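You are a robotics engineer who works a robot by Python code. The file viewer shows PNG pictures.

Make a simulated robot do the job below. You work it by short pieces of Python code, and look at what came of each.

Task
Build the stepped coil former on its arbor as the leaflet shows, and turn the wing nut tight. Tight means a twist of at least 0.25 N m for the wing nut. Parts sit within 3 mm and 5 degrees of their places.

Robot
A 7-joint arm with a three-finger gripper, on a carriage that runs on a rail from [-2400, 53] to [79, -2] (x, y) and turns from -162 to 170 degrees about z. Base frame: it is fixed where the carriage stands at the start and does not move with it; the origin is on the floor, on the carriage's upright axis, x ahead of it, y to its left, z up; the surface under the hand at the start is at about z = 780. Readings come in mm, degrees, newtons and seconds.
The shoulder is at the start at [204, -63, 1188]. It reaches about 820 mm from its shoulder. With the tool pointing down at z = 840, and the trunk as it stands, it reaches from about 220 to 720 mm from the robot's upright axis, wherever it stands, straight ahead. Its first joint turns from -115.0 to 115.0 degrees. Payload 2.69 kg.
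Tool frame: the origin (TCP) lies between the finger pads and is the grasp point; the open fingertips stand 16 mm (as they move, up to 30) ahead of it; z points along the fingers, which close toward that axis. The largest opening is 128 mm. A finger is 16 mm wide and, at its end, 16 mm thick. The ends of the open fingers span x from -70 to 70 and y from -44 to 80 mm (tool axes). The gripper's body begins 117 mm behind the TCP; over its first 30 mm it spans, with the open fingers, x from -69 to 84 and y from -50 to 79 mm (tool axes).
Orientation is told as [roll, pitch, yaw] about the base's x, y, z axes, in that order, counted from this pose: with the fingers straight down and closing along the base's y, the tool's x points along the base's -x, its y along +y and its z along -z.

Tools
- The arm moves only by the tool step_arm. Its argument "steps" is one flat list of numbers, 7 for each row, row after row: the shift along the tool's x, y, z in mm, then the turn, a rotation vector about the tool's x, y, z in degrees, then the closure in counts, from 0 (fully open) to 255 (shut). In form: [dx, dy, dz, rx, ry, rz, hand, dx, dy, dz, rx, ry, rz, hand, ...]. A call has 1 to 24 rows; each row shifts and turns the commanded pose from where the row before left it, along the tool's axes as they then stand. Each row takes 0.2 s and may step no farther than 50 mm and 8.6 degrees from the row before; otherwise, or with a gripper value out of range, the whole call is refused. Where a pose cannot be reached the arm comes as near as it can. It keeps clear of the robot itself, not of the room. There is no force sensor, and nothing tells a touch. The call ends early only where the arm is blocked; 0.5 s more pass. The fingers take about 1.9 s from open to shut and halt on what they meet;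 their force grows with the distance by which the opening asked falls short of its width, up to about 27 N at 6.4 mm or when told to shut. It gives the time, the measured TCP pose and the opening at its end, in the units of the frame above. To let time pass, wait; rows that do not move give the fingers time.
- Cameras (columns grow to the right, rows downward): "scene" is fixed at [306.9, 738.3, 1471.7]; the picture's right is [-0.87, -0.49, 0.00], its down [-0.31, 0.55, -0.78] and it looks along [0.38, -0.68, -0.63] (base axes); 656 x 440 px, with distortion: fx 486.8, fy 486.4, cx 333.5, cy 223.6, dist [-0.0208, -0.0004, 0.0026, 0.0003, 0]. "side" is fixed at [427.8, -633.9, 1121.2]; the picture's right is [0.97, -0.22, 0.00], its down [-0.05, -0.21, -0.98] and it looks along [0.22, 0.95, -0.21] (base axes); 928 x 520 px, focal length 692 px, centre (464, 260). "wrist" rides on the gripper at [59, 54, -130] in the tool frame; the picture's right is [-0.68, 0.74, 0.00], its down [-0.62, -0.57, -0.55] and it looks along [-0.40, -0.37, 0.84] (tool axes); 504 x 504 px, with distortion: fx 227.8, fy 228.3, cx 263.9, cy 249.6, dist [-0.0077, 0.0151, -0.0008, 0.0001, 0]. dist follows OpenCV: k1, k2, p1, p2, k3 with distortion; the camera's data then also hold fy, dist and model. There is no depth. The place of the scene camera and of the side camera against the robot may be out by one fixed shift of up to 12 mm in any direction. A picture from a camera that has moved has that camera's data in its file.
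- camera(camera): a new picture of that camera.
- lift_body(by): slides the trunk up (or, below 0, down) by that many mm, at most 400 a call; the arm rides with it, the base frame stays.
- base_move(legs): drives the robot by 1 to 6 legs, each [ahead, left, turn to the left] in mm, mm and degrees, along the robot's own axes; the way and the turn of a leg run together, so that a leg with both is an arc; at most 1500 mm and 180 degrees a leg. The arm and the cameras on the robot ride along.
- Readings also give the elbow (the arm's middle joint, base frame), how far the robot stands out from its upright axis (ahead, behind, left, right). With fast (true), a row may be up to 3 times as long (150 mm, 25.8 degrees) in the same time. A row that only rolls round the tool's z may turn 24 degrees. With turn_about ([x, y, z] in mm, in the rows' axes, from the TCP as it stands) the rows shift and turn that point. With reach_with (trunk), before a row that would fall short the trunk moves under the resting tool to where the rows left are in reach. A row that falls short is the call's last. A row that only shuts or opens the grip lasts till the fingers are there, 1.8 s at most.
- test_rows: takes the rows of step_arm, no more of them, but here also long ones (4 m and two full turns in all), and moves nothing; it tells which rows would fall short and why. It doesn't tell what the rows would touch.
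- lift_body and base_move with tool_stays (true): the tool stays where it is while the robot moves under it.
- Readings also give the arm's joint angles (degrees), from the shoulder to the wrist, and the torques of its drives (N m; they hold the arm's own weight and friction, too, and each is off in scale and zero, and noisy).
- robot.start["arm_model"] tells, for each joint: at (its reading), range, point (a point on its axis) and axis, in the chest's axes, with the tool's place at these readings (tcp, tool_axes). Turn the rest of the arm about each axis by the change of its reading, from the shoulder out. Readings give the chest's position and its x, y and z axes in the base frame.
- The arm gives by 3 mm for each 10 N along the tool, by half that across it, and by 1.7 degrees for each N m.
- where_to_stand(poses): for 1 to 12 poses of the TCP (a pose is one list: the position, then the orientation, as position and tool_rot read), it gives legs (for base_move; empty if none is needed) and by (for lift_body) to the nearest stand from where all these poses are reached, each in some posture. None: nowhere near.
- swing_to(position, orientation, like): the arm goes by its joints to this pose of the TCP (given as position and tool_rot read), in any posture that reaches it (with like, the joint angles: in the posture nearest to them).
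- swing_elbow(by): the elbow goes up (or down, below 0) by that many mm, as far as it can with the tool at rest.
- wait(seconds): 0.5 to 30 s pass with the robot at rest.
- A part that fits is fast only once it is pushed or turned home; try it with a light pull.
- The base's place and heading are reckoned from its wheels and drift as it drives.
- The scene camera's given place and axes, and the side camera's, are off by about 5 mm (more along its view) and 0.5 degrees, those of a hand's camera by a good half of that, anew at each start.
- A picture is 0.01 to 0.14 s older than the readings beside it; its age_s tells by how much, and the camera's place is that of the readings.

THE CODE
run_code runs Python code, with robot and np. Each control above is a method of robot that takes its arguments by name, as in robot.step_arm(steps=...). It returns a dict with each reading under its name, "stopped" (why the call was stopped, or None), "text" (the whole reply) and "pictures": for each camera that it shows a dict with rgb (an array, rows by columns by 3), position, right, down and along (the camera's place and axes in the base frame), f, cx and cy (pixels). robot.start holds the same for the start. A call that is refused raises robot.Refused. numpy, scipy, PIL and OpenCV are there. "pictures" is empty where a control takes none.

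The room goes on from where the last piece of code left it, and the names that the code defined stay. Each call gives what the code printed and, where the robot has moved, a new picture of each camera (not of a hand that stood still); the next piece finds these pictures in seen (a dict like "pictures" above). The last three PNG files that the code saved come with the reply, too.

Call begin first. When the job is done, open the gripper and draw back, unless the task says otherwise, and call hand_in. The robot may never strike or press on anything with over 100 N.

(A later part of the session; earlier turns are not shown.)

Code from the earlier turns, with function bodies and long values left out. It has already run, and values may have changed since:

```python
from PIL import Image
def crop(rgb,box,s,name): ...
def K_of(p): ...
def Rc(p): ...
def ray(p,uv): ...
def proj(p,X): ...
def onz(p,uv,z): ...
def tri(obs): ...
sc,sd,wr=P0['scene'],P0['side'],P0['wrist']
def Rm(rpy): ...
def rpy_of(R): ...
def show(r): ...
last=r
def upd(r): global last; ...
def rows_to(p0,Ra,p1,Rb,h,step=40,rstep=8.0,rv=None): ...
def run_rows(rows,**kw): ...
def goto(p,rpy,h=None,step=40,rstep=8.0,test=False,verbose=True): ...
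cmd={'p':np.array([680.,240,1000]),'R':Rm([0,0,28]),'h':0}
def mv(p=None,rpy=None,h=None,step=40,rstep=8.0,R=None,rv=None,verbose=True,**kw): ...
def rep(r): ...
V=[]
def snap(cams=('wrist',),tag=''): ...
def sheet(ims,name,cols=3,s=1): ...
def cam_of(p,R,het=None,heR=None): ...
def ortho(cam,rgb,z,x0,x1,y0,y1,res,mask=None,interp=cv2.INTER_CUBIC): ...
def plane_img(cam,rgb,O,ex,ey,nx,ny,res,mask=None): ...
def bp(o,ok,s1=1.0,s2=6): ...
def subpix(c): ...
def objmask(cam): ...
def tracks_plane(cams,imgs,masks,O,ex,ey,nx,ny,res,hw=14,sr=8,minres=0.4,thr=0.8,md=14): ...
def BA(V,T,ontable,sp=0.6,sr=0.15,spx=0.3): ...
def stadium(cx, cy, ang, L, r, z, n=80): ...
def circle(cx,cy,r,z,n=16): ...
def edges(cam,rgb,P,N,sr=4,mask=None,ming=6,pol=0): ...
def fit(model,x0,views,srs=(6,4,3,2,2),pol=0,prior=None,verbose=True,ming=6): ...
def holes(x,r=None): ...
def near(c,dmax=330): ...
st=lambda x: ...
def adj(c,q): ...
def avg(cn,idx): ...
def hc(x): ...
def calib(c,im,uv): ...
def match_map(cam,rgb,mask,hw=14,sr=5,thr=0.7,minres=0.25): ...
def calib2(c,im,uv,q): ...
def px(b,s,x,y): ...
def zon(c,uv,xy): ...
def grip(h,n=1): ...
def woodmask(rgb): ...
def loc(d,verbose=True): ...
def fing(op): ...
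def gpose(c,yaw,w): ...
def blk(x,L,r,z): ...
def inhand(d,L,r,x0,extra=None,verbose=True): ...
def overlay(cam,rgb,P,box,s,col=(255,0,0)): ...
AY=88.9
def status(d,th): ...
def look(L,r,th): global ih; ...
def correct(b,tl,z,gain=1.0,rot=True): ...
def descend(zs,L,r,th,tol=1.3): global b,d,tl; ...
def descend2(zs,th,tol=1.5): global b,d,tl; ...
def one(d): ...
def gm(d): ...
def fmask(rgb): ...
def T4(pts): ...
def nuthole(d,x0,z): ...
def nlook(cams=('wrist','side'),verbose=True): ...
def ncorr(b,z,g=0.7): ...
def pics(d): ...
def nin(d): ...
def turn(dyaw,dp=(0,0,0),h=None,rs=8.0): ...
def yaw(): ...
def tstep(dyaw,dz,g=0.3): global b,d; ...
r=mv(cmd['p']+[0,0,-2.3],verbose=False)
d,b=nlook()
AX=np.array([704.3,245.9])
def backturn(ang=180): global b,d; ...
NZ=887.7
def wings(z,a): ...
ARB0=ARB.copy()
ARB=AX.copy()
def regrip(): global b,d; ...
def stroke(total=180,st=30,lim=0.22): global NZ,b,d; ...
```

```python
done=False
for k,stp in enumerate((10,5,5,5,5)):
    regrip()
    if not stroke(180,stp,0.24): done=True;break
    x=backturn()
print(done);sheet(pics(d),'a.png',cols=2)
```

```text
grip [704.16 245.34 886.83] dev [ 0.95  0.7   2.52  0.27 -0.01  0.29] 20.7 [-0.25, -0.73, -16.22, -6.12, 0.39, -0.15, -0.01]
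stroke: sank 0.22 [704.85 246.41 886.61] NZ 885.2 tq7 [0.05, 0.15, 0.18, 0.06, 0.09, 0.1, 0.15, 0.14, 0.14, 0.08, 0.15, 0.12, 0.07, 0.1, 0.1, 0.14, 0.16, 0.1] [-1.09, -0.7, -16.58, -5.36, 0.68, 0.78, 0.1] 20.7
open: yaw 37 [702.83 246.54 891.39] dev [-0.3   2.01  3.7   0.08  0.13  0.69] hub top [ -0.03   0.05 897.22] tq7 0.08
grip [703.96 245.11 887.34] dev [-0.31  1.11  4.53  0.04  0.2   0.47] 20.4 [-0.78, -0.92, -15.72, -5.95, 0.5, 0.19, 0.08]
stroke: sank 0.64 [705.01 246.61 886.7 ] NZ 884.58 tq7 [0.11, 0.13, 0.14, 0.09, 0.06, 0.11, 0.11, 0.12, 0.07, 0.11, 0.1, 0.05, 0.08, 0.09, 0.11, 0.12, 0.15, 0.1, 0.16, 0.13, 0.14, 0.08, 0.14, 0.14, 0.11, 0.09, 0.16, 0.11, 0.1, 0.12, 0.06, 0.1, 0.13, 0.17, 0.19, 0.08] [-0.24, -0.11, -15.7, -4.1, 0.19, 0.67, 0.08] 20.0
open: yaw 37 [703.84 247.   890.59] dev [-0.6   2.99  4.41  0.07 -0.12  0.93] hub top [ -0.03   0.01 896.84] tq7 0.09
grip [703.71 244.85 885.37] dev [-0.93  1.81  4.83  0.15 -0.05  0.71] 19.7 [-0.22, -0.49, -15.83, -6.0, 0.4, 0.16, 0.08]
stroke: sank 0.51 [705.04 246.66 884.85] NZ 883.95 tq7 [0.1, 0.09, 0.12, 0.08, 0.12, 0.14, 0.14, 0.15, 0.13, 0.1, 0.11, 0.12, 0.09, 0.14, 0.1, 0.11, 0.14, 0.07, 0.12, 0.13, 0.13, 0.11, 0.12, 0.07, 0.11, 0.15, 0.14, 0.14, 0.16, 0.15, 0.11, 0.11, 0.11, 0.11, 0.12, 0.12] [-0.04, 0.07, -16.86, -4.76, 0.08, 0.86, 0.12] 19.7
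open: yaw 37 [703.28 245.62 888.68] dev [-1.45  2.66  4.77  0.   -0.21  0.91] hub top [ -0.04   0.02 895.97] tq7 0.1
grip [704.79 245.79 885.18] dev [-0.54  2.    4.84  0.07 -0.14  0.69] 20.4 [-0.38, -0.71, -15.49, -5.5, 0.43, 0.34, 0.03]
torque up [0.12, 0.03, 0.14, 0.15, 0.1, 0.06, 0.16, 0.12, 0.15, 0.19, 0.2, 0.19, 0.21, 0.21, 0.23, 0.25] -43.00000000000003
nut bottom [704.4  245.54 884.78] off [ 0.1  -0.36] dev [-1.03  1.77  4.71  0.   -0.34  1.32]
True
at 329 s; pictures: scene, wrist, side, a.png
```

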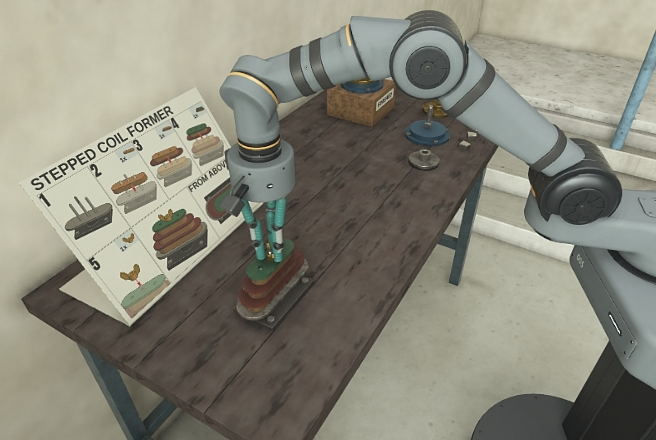

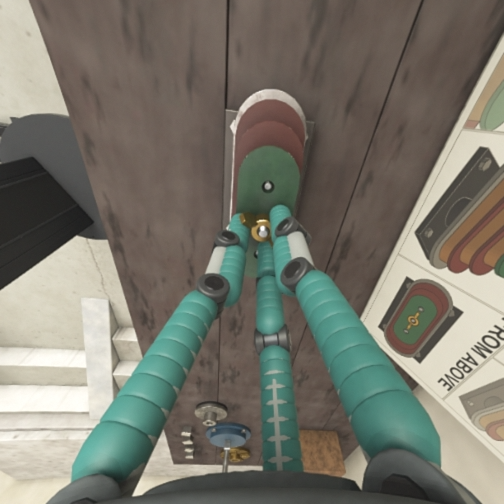

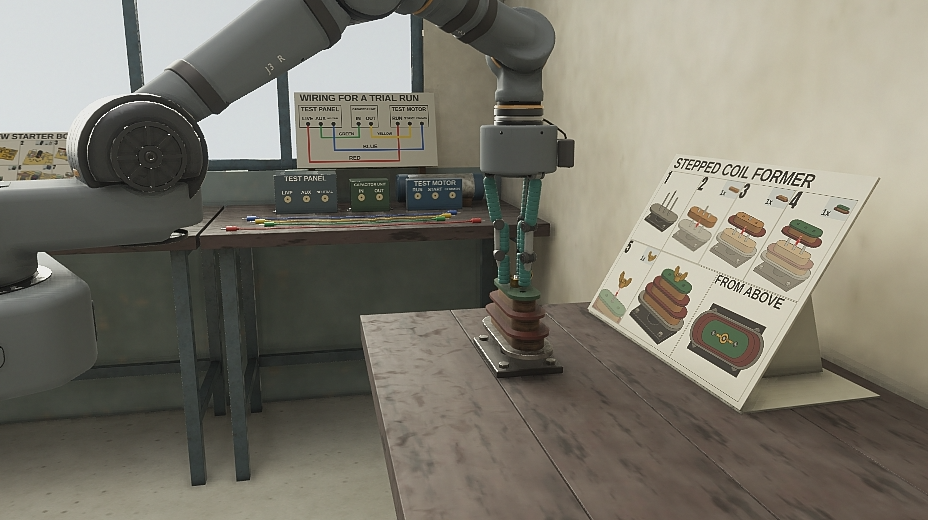

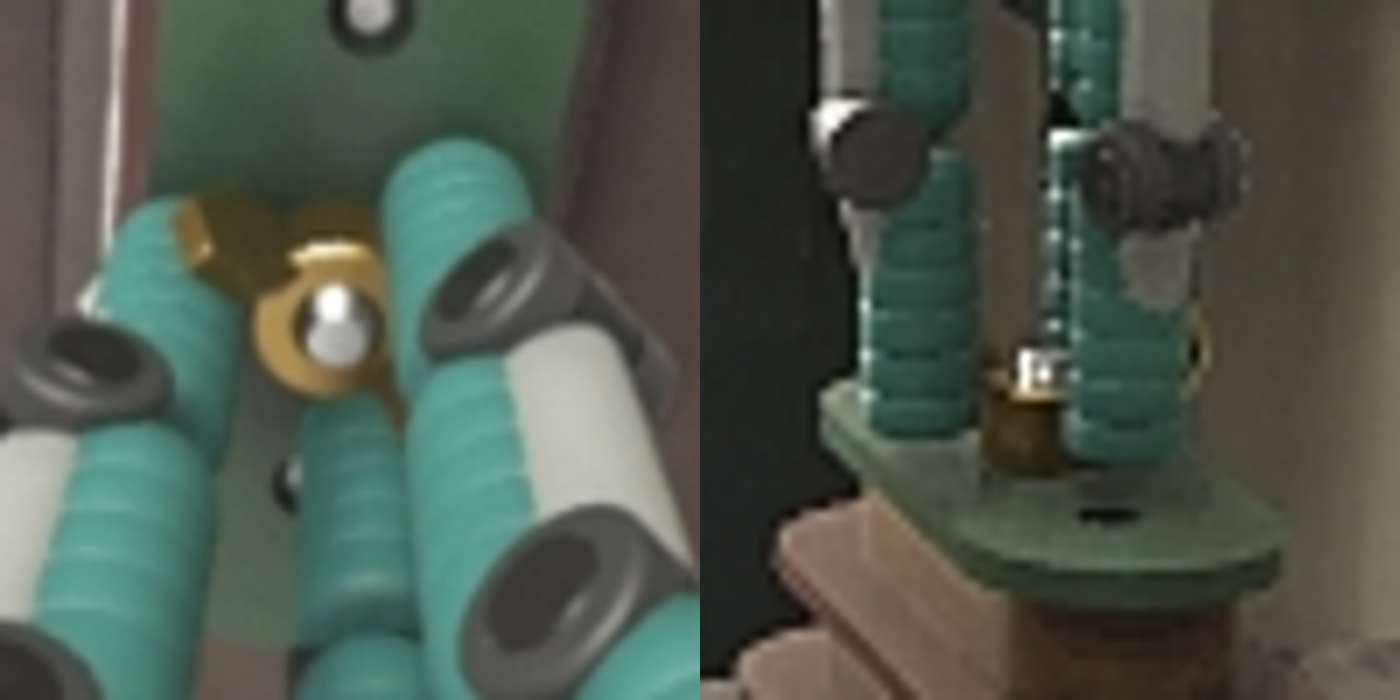

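```python
TT=[]
for i in range(12):
    r=turn(-4,[0,0,-0.014]);d,b=nlook(('wrist',),verbose=False);TT.append((yaw(),r['joint torques'][6],d['q'][5]))
    print('yaw %.0f'%yaw(),'tq',r['joint torques'],'twist %.2f'%d['q'][5],'op',r['opening'],b)
    if r['joint torques'][6]>0.55 or r['stopped']: break
d,b=nlook();sheet(pics(d),'a.png',cols=2)
```

```text
yaw -47 tq [-2.06, -1.85, -16.4, -4.82, 1.38, 1.01, 0.21] twist 1.22 op 20.4 [704.23 245.57 884.8 ]
yaw -51 tq [-2.53, -1.5, -16.18, -4.7, 1.29, 0.95, 0.21] twist 1.69 op 20.4 [704.23 245.57 884.75]
yaw -55 tq [-2.63, -1.4, -15.87, -5.16, 1.05, 1.15, 0.3] twist 1.26 op 20.4 [704.27 245.66 884.81]
yaw -59 tq [-2.09, -1.33, -15.23, -4.72, 1.29, 1.01, 0.29] twist 1.29 op 20.4 [704.19 245.62 884.74]
yaw -63 tq [-2.43, -1.06, -15.84, -4.96, 1.15, 1.17, 0.27] twist 1.09 op 20.4 [704.29 245.64 884.67]
yaw -67 tq [-1.93, -1.79, -16.64, -5.6, 1.7, 1.12, 0.1] twist 1.37 op 20.4 [704.21 245.64 884.68]
yaw -71 tq [-2.28, -1.61, -16.42, -5.8, 1.3, 0.7, 0.3] twist 1.26 op 20.4 [704.14 245.7  884.67]
yaw -75 tq [-2.02, -1.29, -16.15, -4.8, 1.41, 0.98, 0.26] twist 1.67 op 20.4 [704.15 245.66 884.68]
yaw -79 tq [-2.03, -1.61, -16.1, -5.02, 1.22, 1.02, 0.28] twist 1.27 op 20.4 [704.04 245.66 884.72]
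yaw -83 tq [-2.38, -1.78, -16.86, -5.66, 1.44, 0.58, 0.3] twist 1.50 op 20.4 [704.13 245.81 884.75]
yaw -87 tq [-2.55, -1.11, -16.58, -4.62, 1.43, 0.96, 0.3] twist 1.37 op 20.4 [704.1  245.78 884.8 ]
yaw -91 tq [-2.7, -1.01, -16.38, -5.75, 1.43, 0.68, 0.34] twist 1.53 op 20.4 [704.18 245.83 884.72]
nut bottom [704.16 245.76 884.75] off [-0.14 -0.14] dev [-1.24  2.04  4.85 -0.12 -0.25  1.53]
at 335 s; pictures: scene, wrist, side, a.png
```

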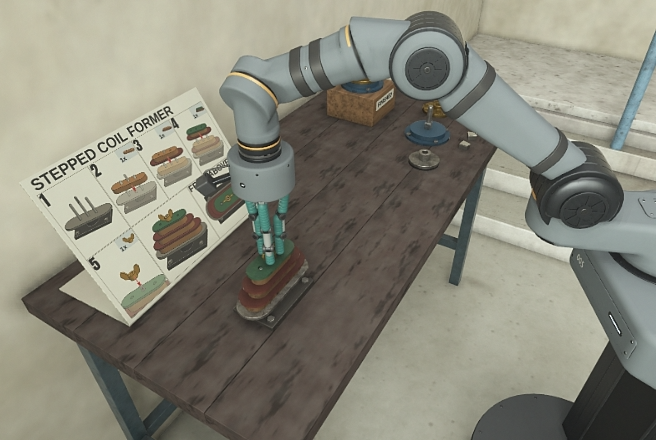

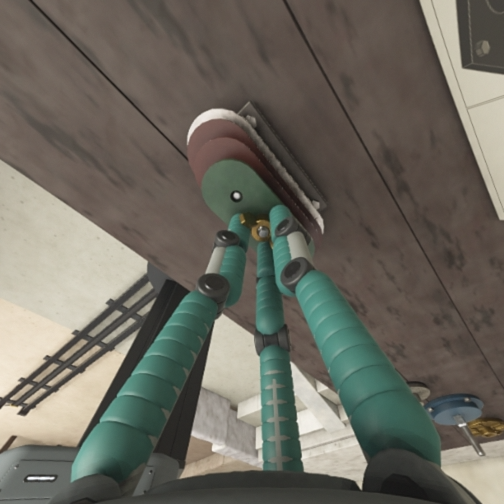

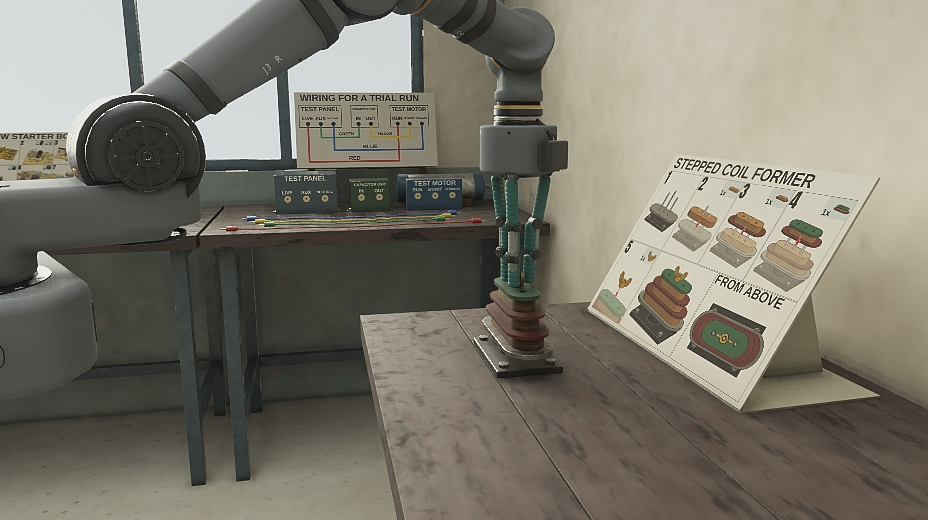

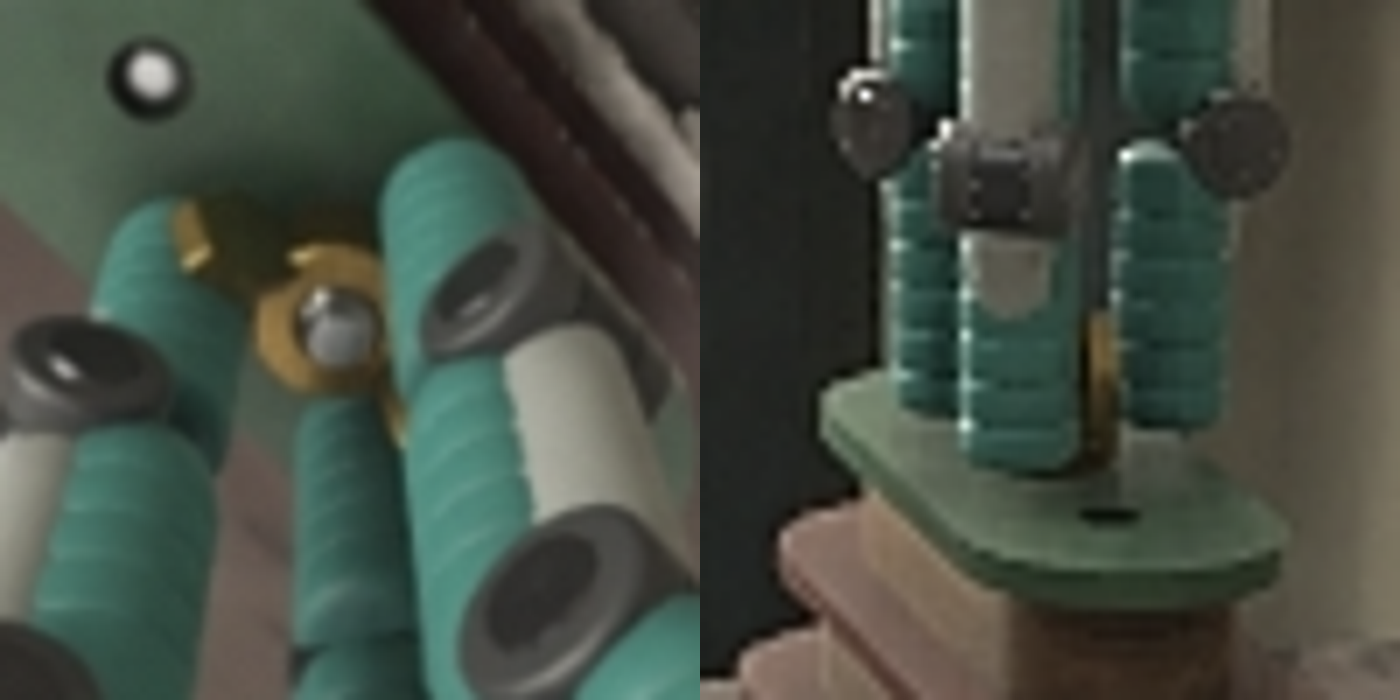

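```python
for i in range(17):
    r=turn(-4,[0.05 if i<6 else 0,-0.12 if i<6 else 0,-0.01]);d,b=nlook(('wrist',),verbose=False);TT.append((yaw(),r['joint torques'][6],d['q'][5]))
    print('yaw %.0f'%yaw(),'tq',r['joint torques'],'twist %.2f'%d['q'][5],'op',r['opening'],b,r['joint angles'][6])
    if r['joint torques'][6]>0.6 or np.mean([t[1] for t in TT[-3:]])>0.52 or r['stopped']: break
d,b=nlook();sheet(pics(d),'a.png',cols=2)
```

```text
yaw -95 tq [-2.41, -0.69, -16.47, -5.18, 1.35, 1.05, 0.32] twist 1.55 op 20.4 [704.22 245.87 884.79] 92.2
yaw -99 tq [-2.34, -1.44, -16.19, -4.78, 1.46, 1.04, 0.35] twist 1.65 op 20.4 [704.1  245.84 884.75] 96.0
yaw -103 tq [-2.04, -1.31, -15.78, -4.88, 1.31, 1.12, 0.37] twist 1.30 op 20.4 [704.08 245.87 884.73] 100.2
yaw -107 tq [-1.94, -1.03, -16.62, -5.91, 1.25, 0.74, 0.31] twist 1.31 op 20.4 [703.99 245.8  884.85] 103.9
yaw -111 tq [-1.47, -0.52, -16.43, -6.11, 1.2, 0.59, 0.32] twist 1.57 op 20.4 [704.03 245.83 884.82] 107.4
yaw -115 tq [-2.26, -1.46, -16.65, -5.68, 1.38, 0.62, 0.36] twist 1.82 op 20.4 [703.94 245.9  884.83] 111.1
yaw -119 tq [-2.13, -1.11, -16.2, -5.56, 1.18, 1.19, 0.37] twist 1.33 op 20.4 [703.92 245.96 884.79] 115.3
yaw -123 tq [-2.57, -1.31, -16.14, -4.86, 1.41, 1.22, 0.37] twist 1.69 op 20.4 [703.99 245.87 884.97] 118.8
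yaw -127 tq [-2.21, -1.52, -16.44, -5.59, 1.52, 0.69, 0.36] twist 1.22 op 20.4 [703.96 245.87 884.92] 122.9
yaw -131 tq [-1.1, -1.18, -17.17, -5.75, 1.05, 0.48, 0.43] twist 1.32 op 20.4 [703.96 245.93 884.84] 126.6
yaw -135 tq [-2.24, -1.15, -16.4, -5.87, 1.46, 0.72, 0.46] twist 1.71 op 20.4 [703.94 245.94 884.79] 130.0
yaw -139 tq [-1.59, -0.87, -16.19, -6.02, 1.15, 0.74, 0.41] twist 1.62 op 20.4 [703.98 245.89 884.81] 133.7
yaw -143 tq [-1.54, -1.27, -16.46, -5.71, 1.52, 0.87, 0.45] twist 1.53 op 20.4 [703.96 245.64 884.88] 137.7
yaw -147 tq [-1.24, -0.85, -16.44, -6.29, 1.02, 0.71, 0.46] twist 1.50 op 20.4 [703.89 245.86 884.87] 141.4
yaw -151 tq [-2.23, -1.12, -17.49, -6.73, 1.17, -0.01, 0.42] twist 1.73 op 20.4 [703.89 245.82 884.85] 145.0
yaw -155 tq [-1.62, -1.05, -16.63, -5.31, 1.42, 0.85, 0.42] twist 1.42 op 20.4 [704.04 245.97 884.67] 149.4
yaw -159 tq [-1.92, -0.98, -16.84, -5.31, 1.53, 0.67, 0.44] twist 1.79 op 20.4 [704.02 245.91 884.7 ] 152.5
nut bottom [704.   245.89 884.74] off [-0.3  -0.01] dev [-1.63  2.98  5.01 -0.26 -0.08  1.79]
at 344 s; pictures: scene, wrist, side, a.png
```

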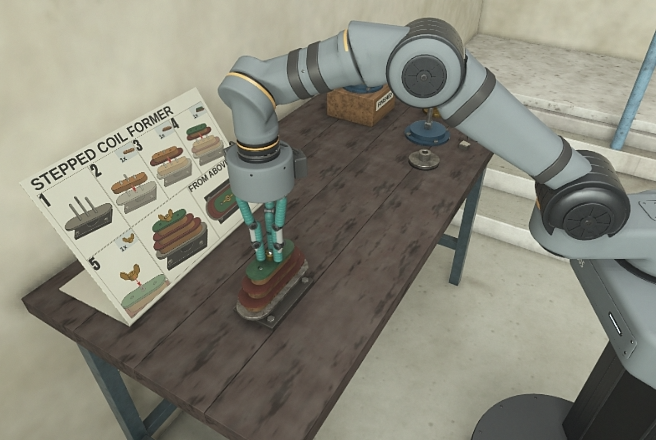

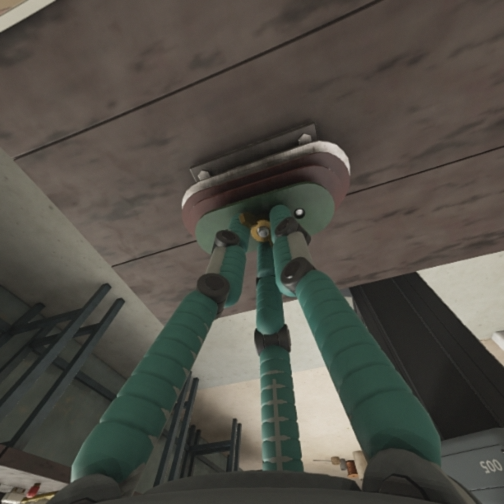

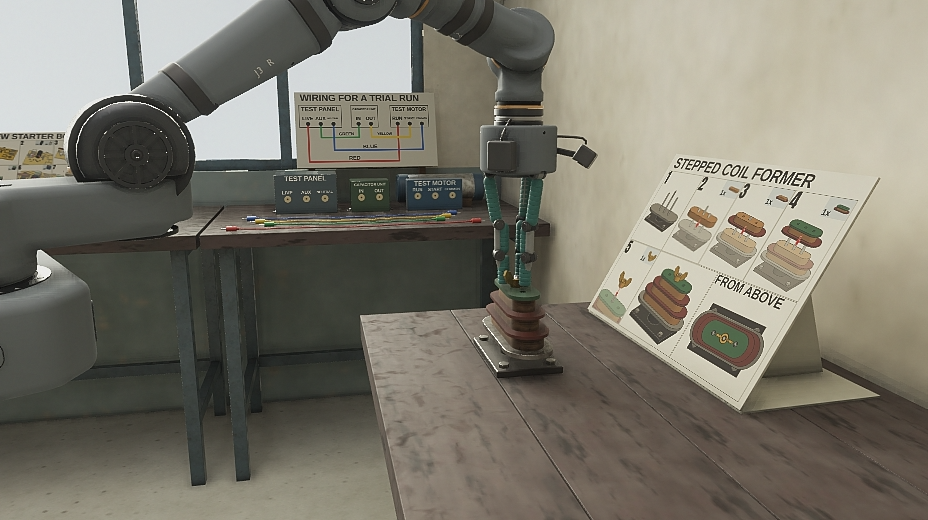

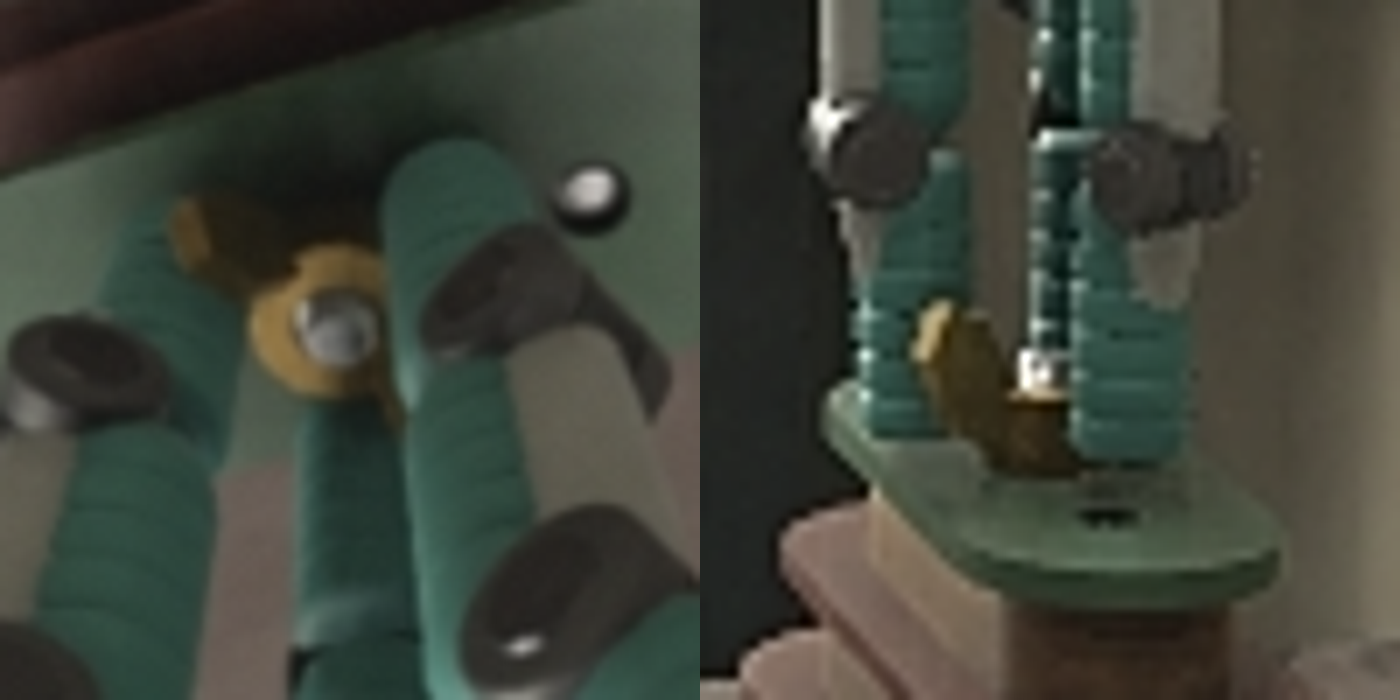

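```python
nutyaw=rpy_of(d['Rt'])[2];print('nut yaw',nutyaw)
turn(0.8);NZ=883.8
x=backturn(200)
F=[];Tw=[]
for i in range(5):
    r=turn(-4);d,b=nlook(('wrist',),verbose=False);F.append(r['joint torques'][6]);Tw.append(d['q'][5])
print('free cw',F,np.mean(F),np.round(Tw,2),'yaw',rpy_of(d['Rt'])[2])
Image.fromarray(overlay(d['cam'],d['wrist']['rgb'],wings(NZ,nutyaw),(215,175,315,275),7)).save('a.png')
```

```text
nut yaw -157.20886372775294
open: yaw 42 [703.55 247.29 889.2 ] dev [-2.15  4.24  5.47  0.05 -0.27  0.86] hub top [ -0.03   0.02 895.63] tq7 -0.01
free cw [0.01, 0.07, 0.08, 0.05, 0.11] 0.064 [0.61 1.2  1.03 0.99 0.92] yaw 22.724066860557134
at 354 s; pictures: scene, wrist, side, a.png
```

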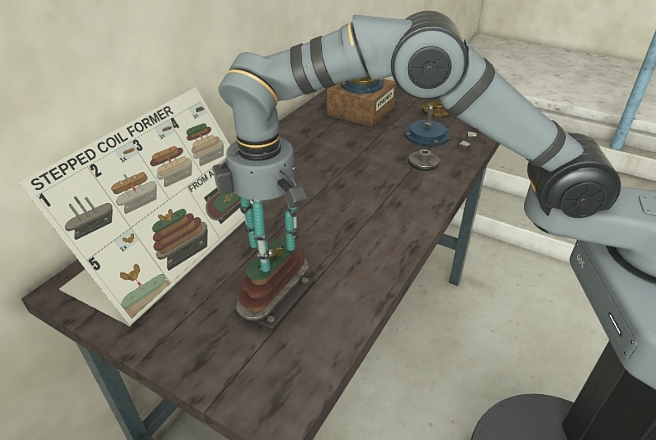

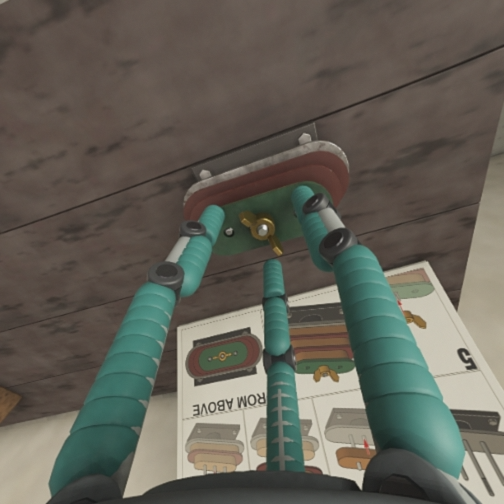

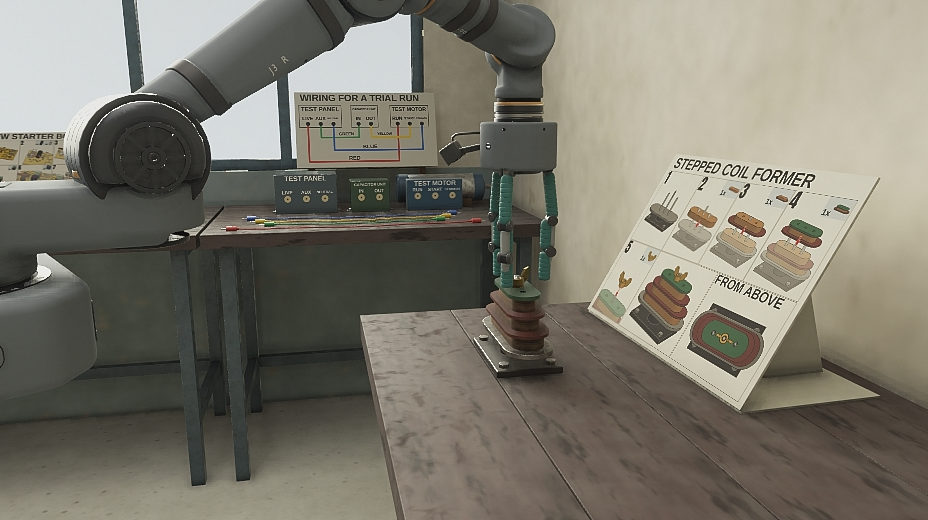

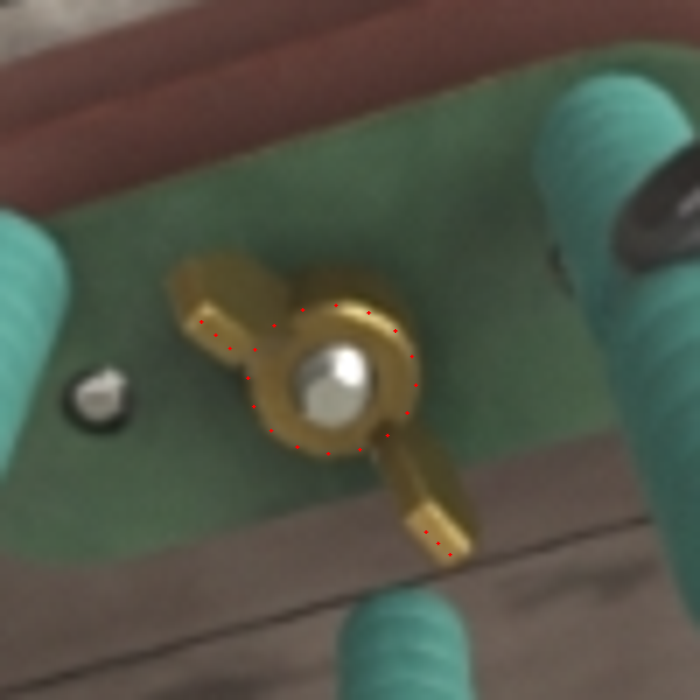

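```python
regrip();T2=[]
for i in range(10):
    r=turn(-4,[0,0,-0.01]);d,b=nlook(('wrist',),verbose=False);T2.append((r['joint torques'][6],d['q'][5]))
    print('yaw %.0f'%yaw(),'tq',r['joint torques'],'twist %.2f'%d['q'][5],'op',r['opening'],b)
    if r['joint torques'][6]>0.65 or r['stopped']: break
print(np.mean(T2[-5:],0));nutyaw=rpy_of(d['Rt'])[2];print(nutyaw)
d,b=nlook();sheet(pics(d),'a.png',cols=2)
```

```text
grip [703.67 245.25 885.53] dev [-2.14  2.67  5.79  0.03  0.03  1.22] 20.5 [0.52, -0.2, -16.15, -5.74, 0.39, -0.02, 0.31]
yaw 18 tq [-0.9, 0.13, -16.73, -6.73, 0.65, -0.24, 0.54] twist 1.68 op 20.5 [703.45 245.23 885.48]
yaw 14 tq [0.29, 0.21, -16.64, -6.29, 0.33, -0.61, 0.51] twist 1.59 op 20.5 [703.43 245.31 885.47]
yaw 10 tq [-0.18, 0.28, -16.17, -6.55, 0.38, -0.38, 0.53] twist 1.55 op 20.5 [703.42 245.42 885.46]
yaw 6 tq [-0.49, -0.06, -17.53, -6.98, 0.61, -0.42, 0.5] twist 1.66 op 20.5 [703.4  245.45 885.41]
yaw 2 tq [-0.62, -0.54, -18.54, -7.01, 0.56, -0.09, 0.38] twist 1.36 op 20.5 [703.37 245.59 885.37]
yaw -2 tq [-0.56, 0.23, -18.48, -7.03, 1.2, 0.48, 1.19] twist 2.98 op 20.5 [703.27 245.46 885.39]
[0.62 1.83]
0.7805317802469717
nut bottom [703.31 245.44 885.38] off [-0.99 -0.46] dev [-2.37  2.75  5.7   0.24  0.2   2.98]
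at 360 s; pictures: scene, wrist, side, a.png
```

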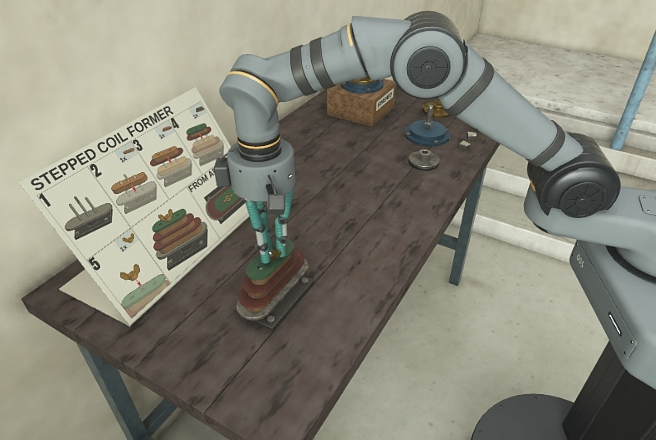

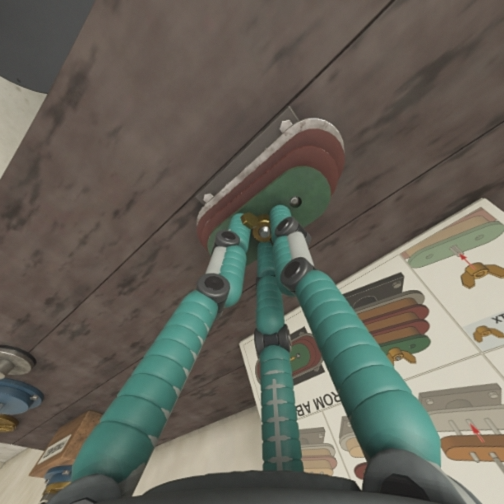

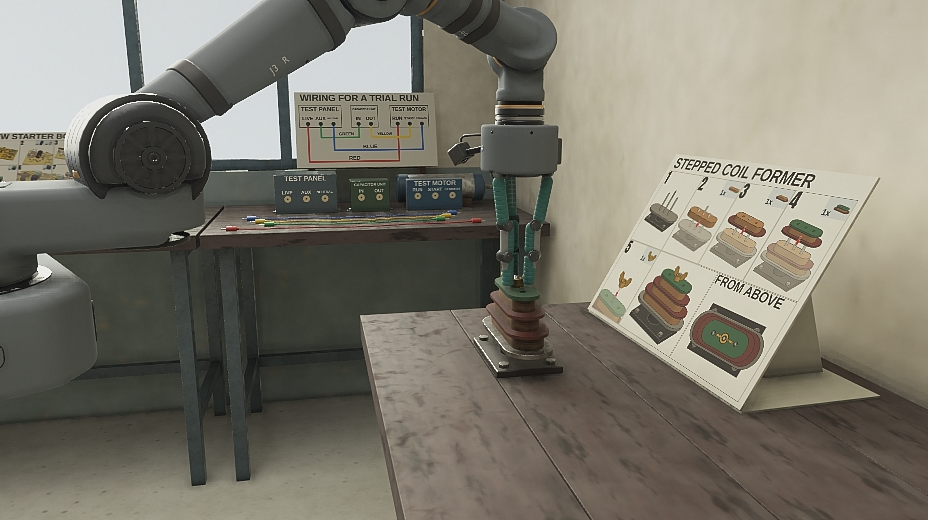

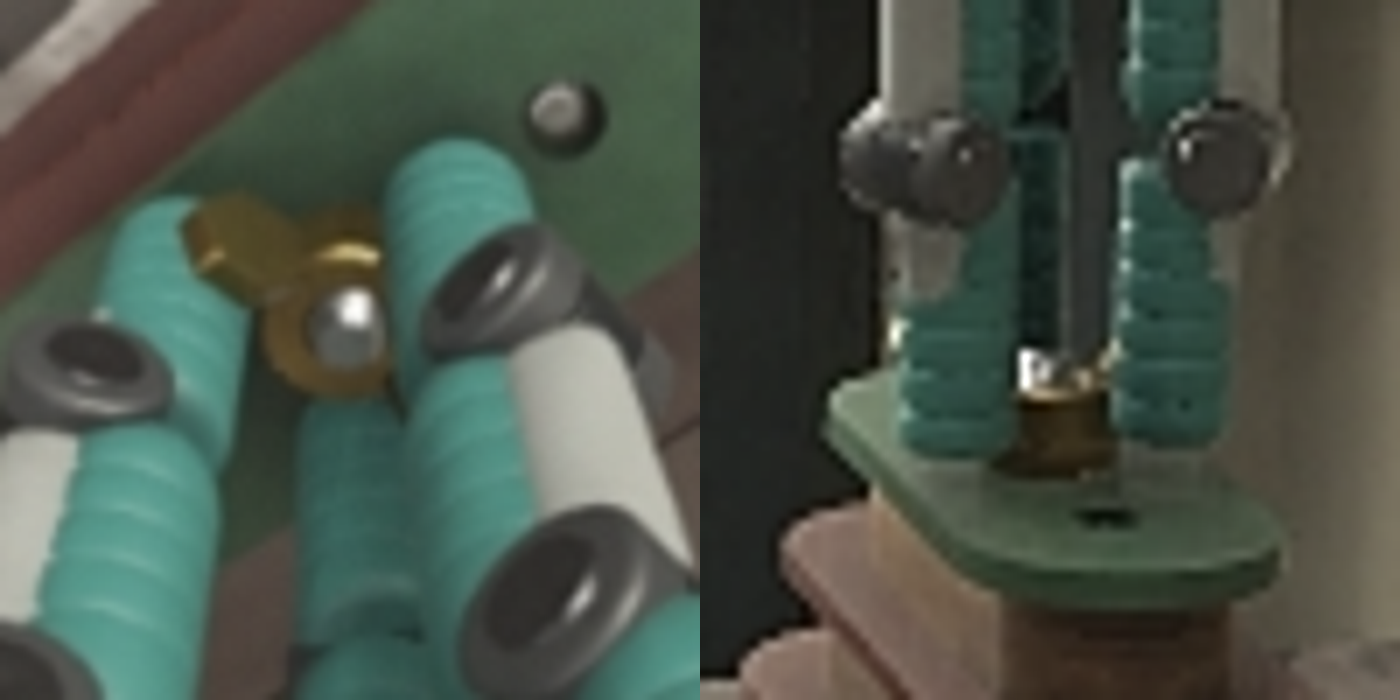

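```python
r=turn(1.3);print(r['joint torques'])
grip(120)
mv(cmd['p']+[0,0,45],step=10)
FV=[loc(snap(('wrist','side','scene')))]
grip(0)
mv([690,235,975],[0,0,45],step=15,rstep=7);FV.append(loc(snap(('wrist','side','scene'))))
mv([690,235,975],[0,0,100],step=15,rstep=7);FV.append(loc(snap(('wrist','side','scene'))))
vs=[one(v)[0] for v in FV]
xg=fit(st,[704.3,246,88.9,114,22.1,883.7],vs,srs=(3,2),prior=np.array([2,2,3,.05,.05,3]))
xh=fit(lambda x:circle(x[0],x[1],9.3,x[2],32),[704.3,246,895.5],vs,srs=(3,2),pol=-1)
d=FV[1]
P=np.vstack([stadium(*ARB0,AY,114,22.1,883.7,40)[0],wings(883.8,nutyaw)])
sheet([overlay(v['cam'],v['wrist']['rgb'],P,(185,130,355,300),4.5) for v in FV[:2]],'a.png',cols=2)
sheet([Image.fromarray(FV[2]['side']['rgb']).crop((455,255,585,385)).resize((780,780),Image.BICUBIC),Image.fromarray(FV[2]['scene']['rgb']).crop((220,225,330,335)).resize((780,780),Image.BICUBIC)],'b.png',cols=2)
```

```text
[-0.8, -0.05, -17.66, -7.13, 1.02, -0.16, 0.81]
cmd [706.02 241.77 955.68] [ 0.   0.  -0.9] err [-2.52  1.43  8.32] [-0.1 -0.2  0.7] chest [75.9, -1.4, 1077.8] op 68.3 q [15.3, -11.0, 43.6, 59.7, -27.2, 91.5, -3.4] t 363.9
loc n 194 dev [-3.83  2.71  6.62  0.04 -0.18  0.76] sd [0.09 0.05 0.05] res 0.09152568922498006
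cmd [690. 235. 975.] [ 0.  0. 45.] err [-2.9  1.7  8.9] [-0.07 -0.35  1.  ] chest [75.9, -1.5, 1077.8] op 127.8 q [19.5, -16.7, 39.0, 63.6, -27.5, 92.0, -48.2] t 366.9
loc n 192 dev [-3.29  3.32  7.46  0.06 -0.36  0.95] sd [0.1  0.07 0.05] res 0.0907777136865775
cmd [690. 235. 975.] [  0.   0. 100.] err [-2.6  2.7  6.4] [-0.06 -0.21  1.  ] chest [76.0, -1.4, 1077.8] op 127.8 q [22.6, -21.0, 40.0, 62.0, -27.9, 93.0, -102.5] t 368.8
loc n 140 dev [-3.04  4.39  6.4   0.05 -0.23  0.96] sd [0.17 0.12 0.08] res 0.09979760695522089
fit [704.35 246.25  87.98 114.04  22.28 883.63] n 225 med 0.21
fit [704.4  246.05 894.72] n 93 med 0.24
at 369 s; pictures: scene, wrist, side, a.png, b.png
```

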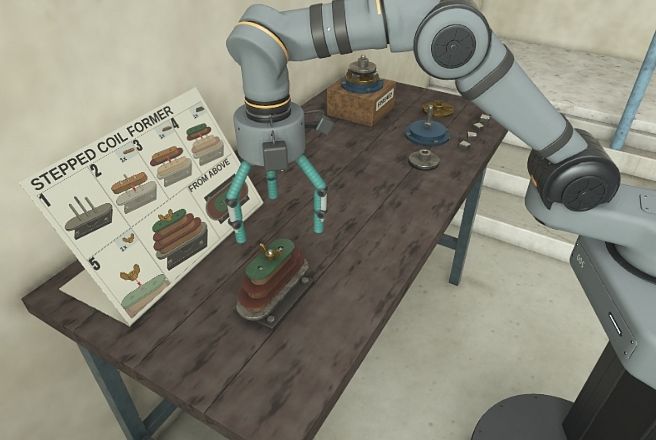

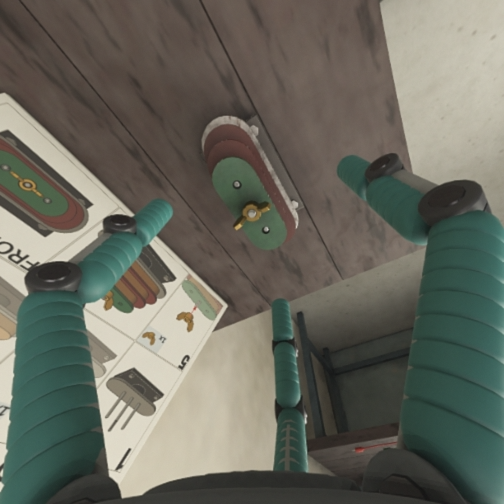

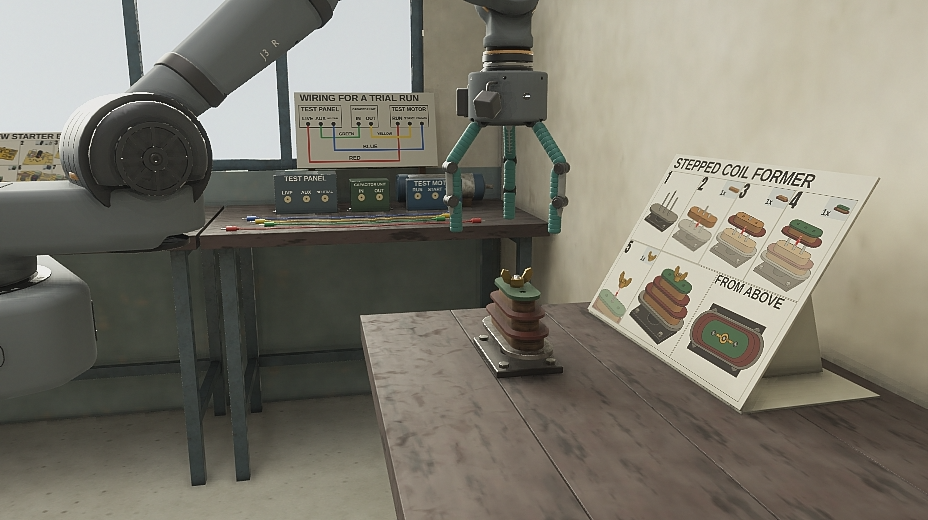

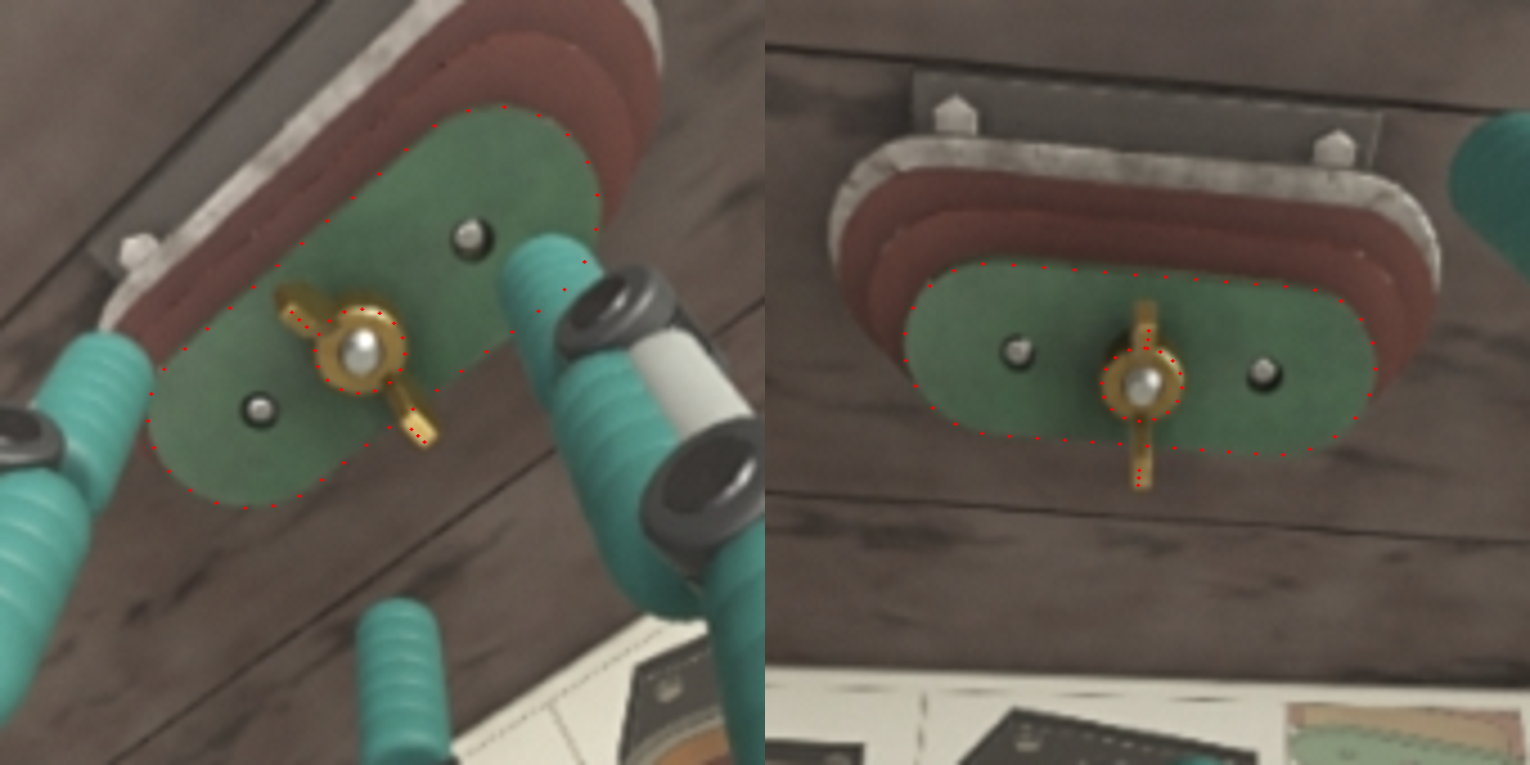

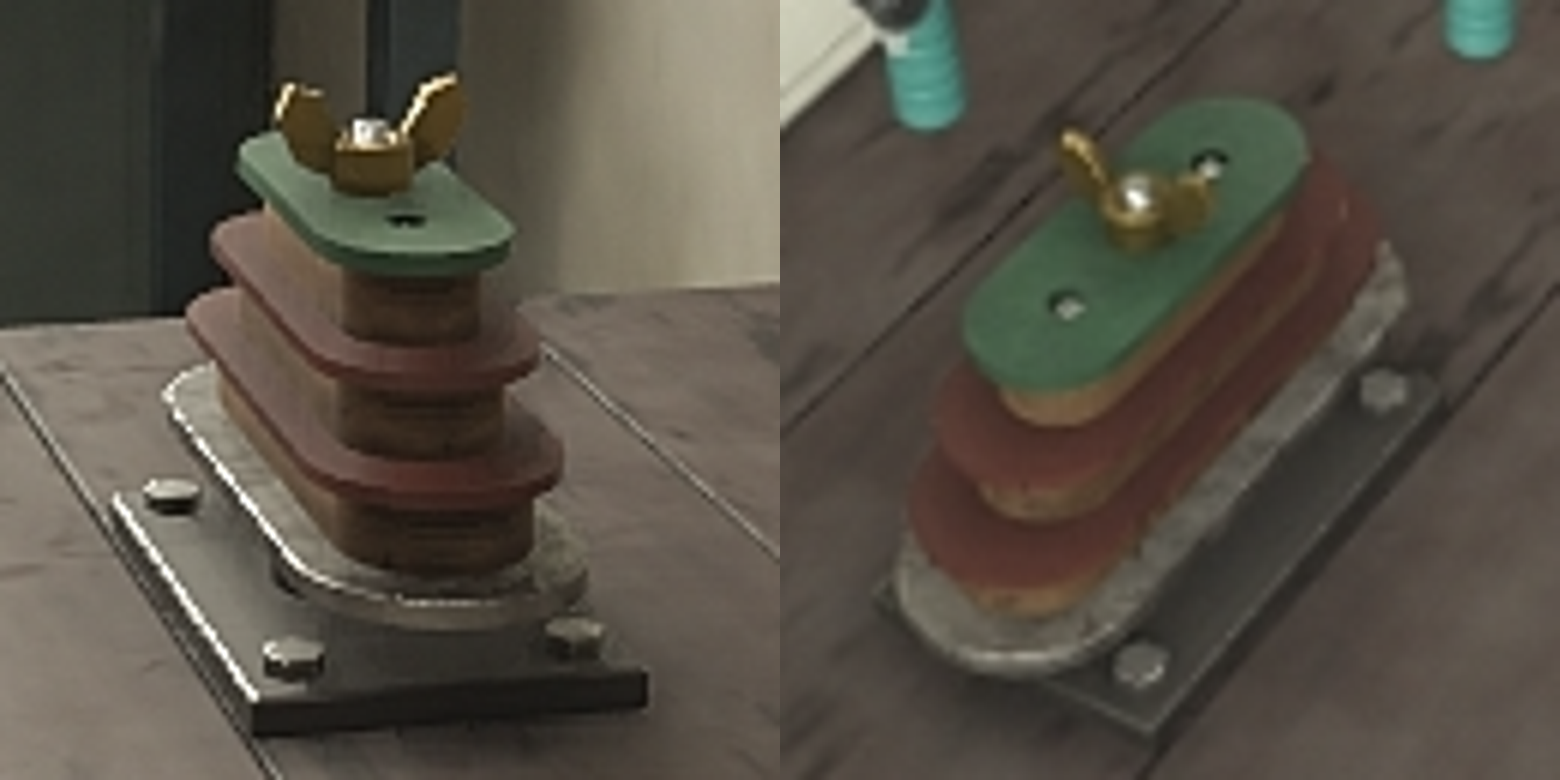

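```python
mv([600,100,1080],[0,0,40],step=25,rstep=7)
d=snap(('side','scene'))
df=np.abs(d['scene']['rgb'].astype(int)-sc['rgb']).max(2);df2=np.abs(d['side']['rgb'].astype(int)-sd['rgb']).max(2)
Image.fromarray(np.clip(np.vstack([np.pad(df,((0,0),(0,928-656))),df2])*3,0,255).astype(np.uint8)).save('a.png')
```

```text
cmd [ 600.  100. 1080.] [ 0.  0. 40.] err [0.9 1.3 6.8] [ 0.06 -0.08  0.3 ] chest [75.3, -1.4, 1077.2] op 127.8 q [31.7, -18.9, 11.3, 83.6, -31.9, 102.6, -57.2] t 371.0
at 371 s; pictures: scene, wrist, side, a.png
```

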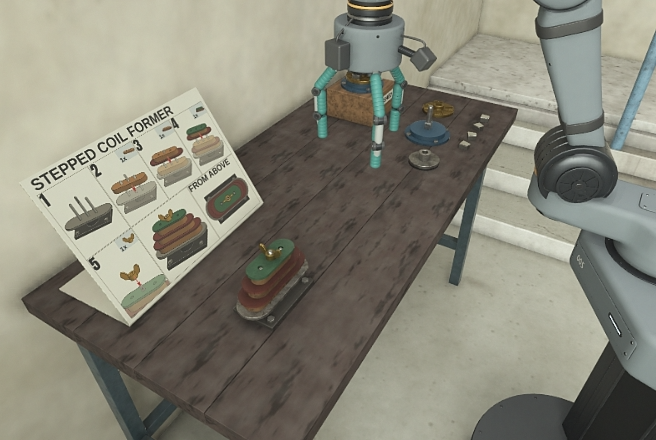

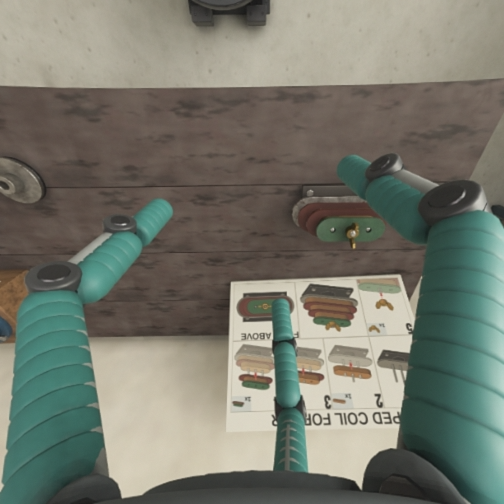

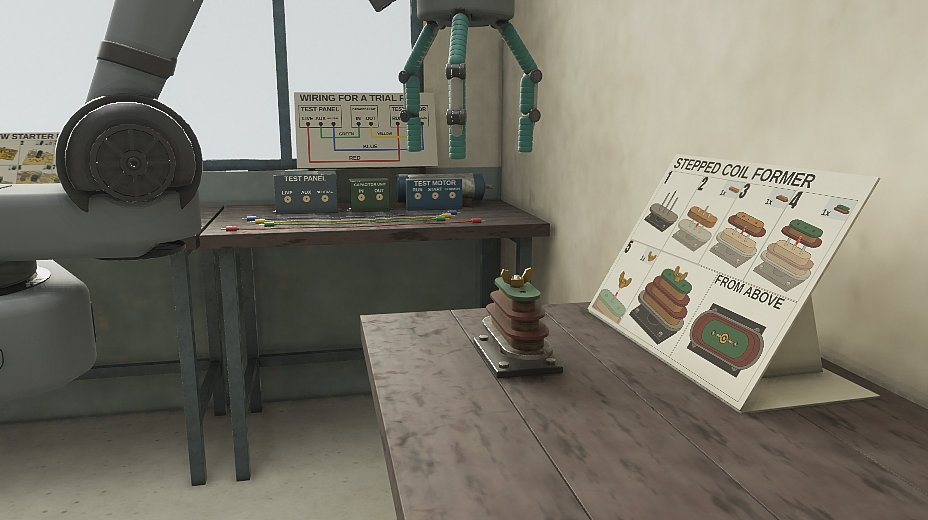

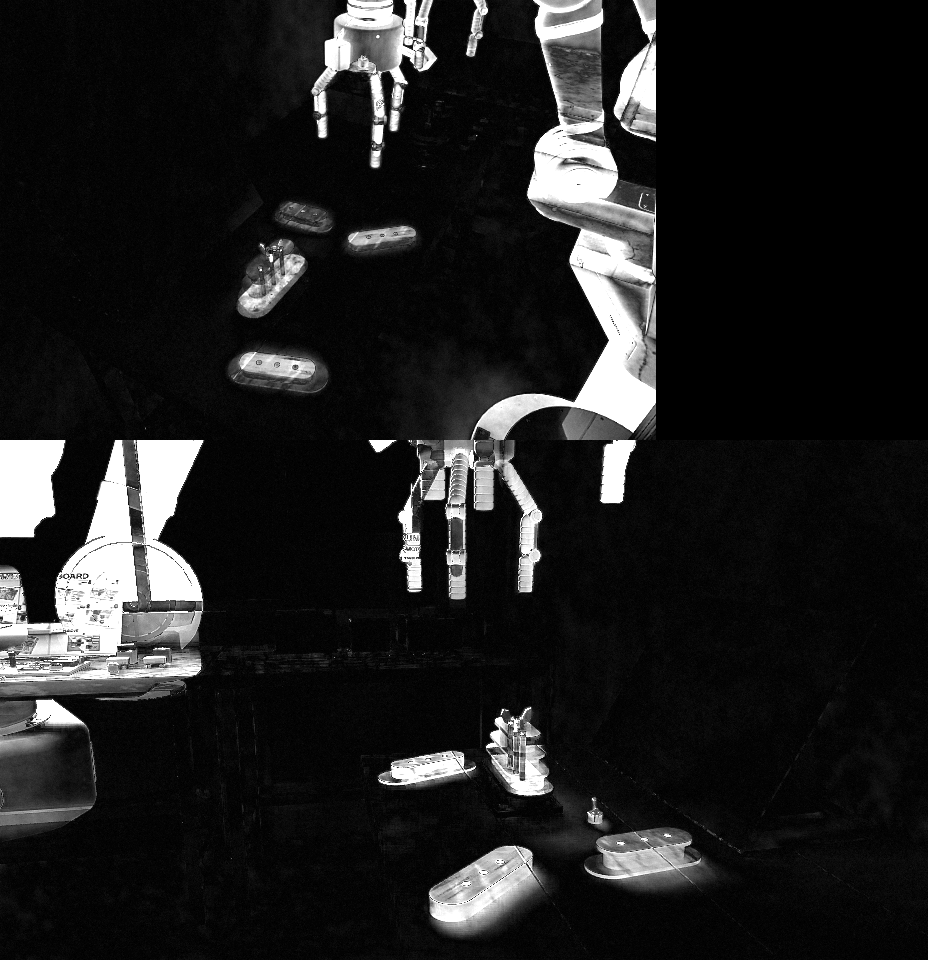

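Request:
hand_in()

```text
Handed in.
```

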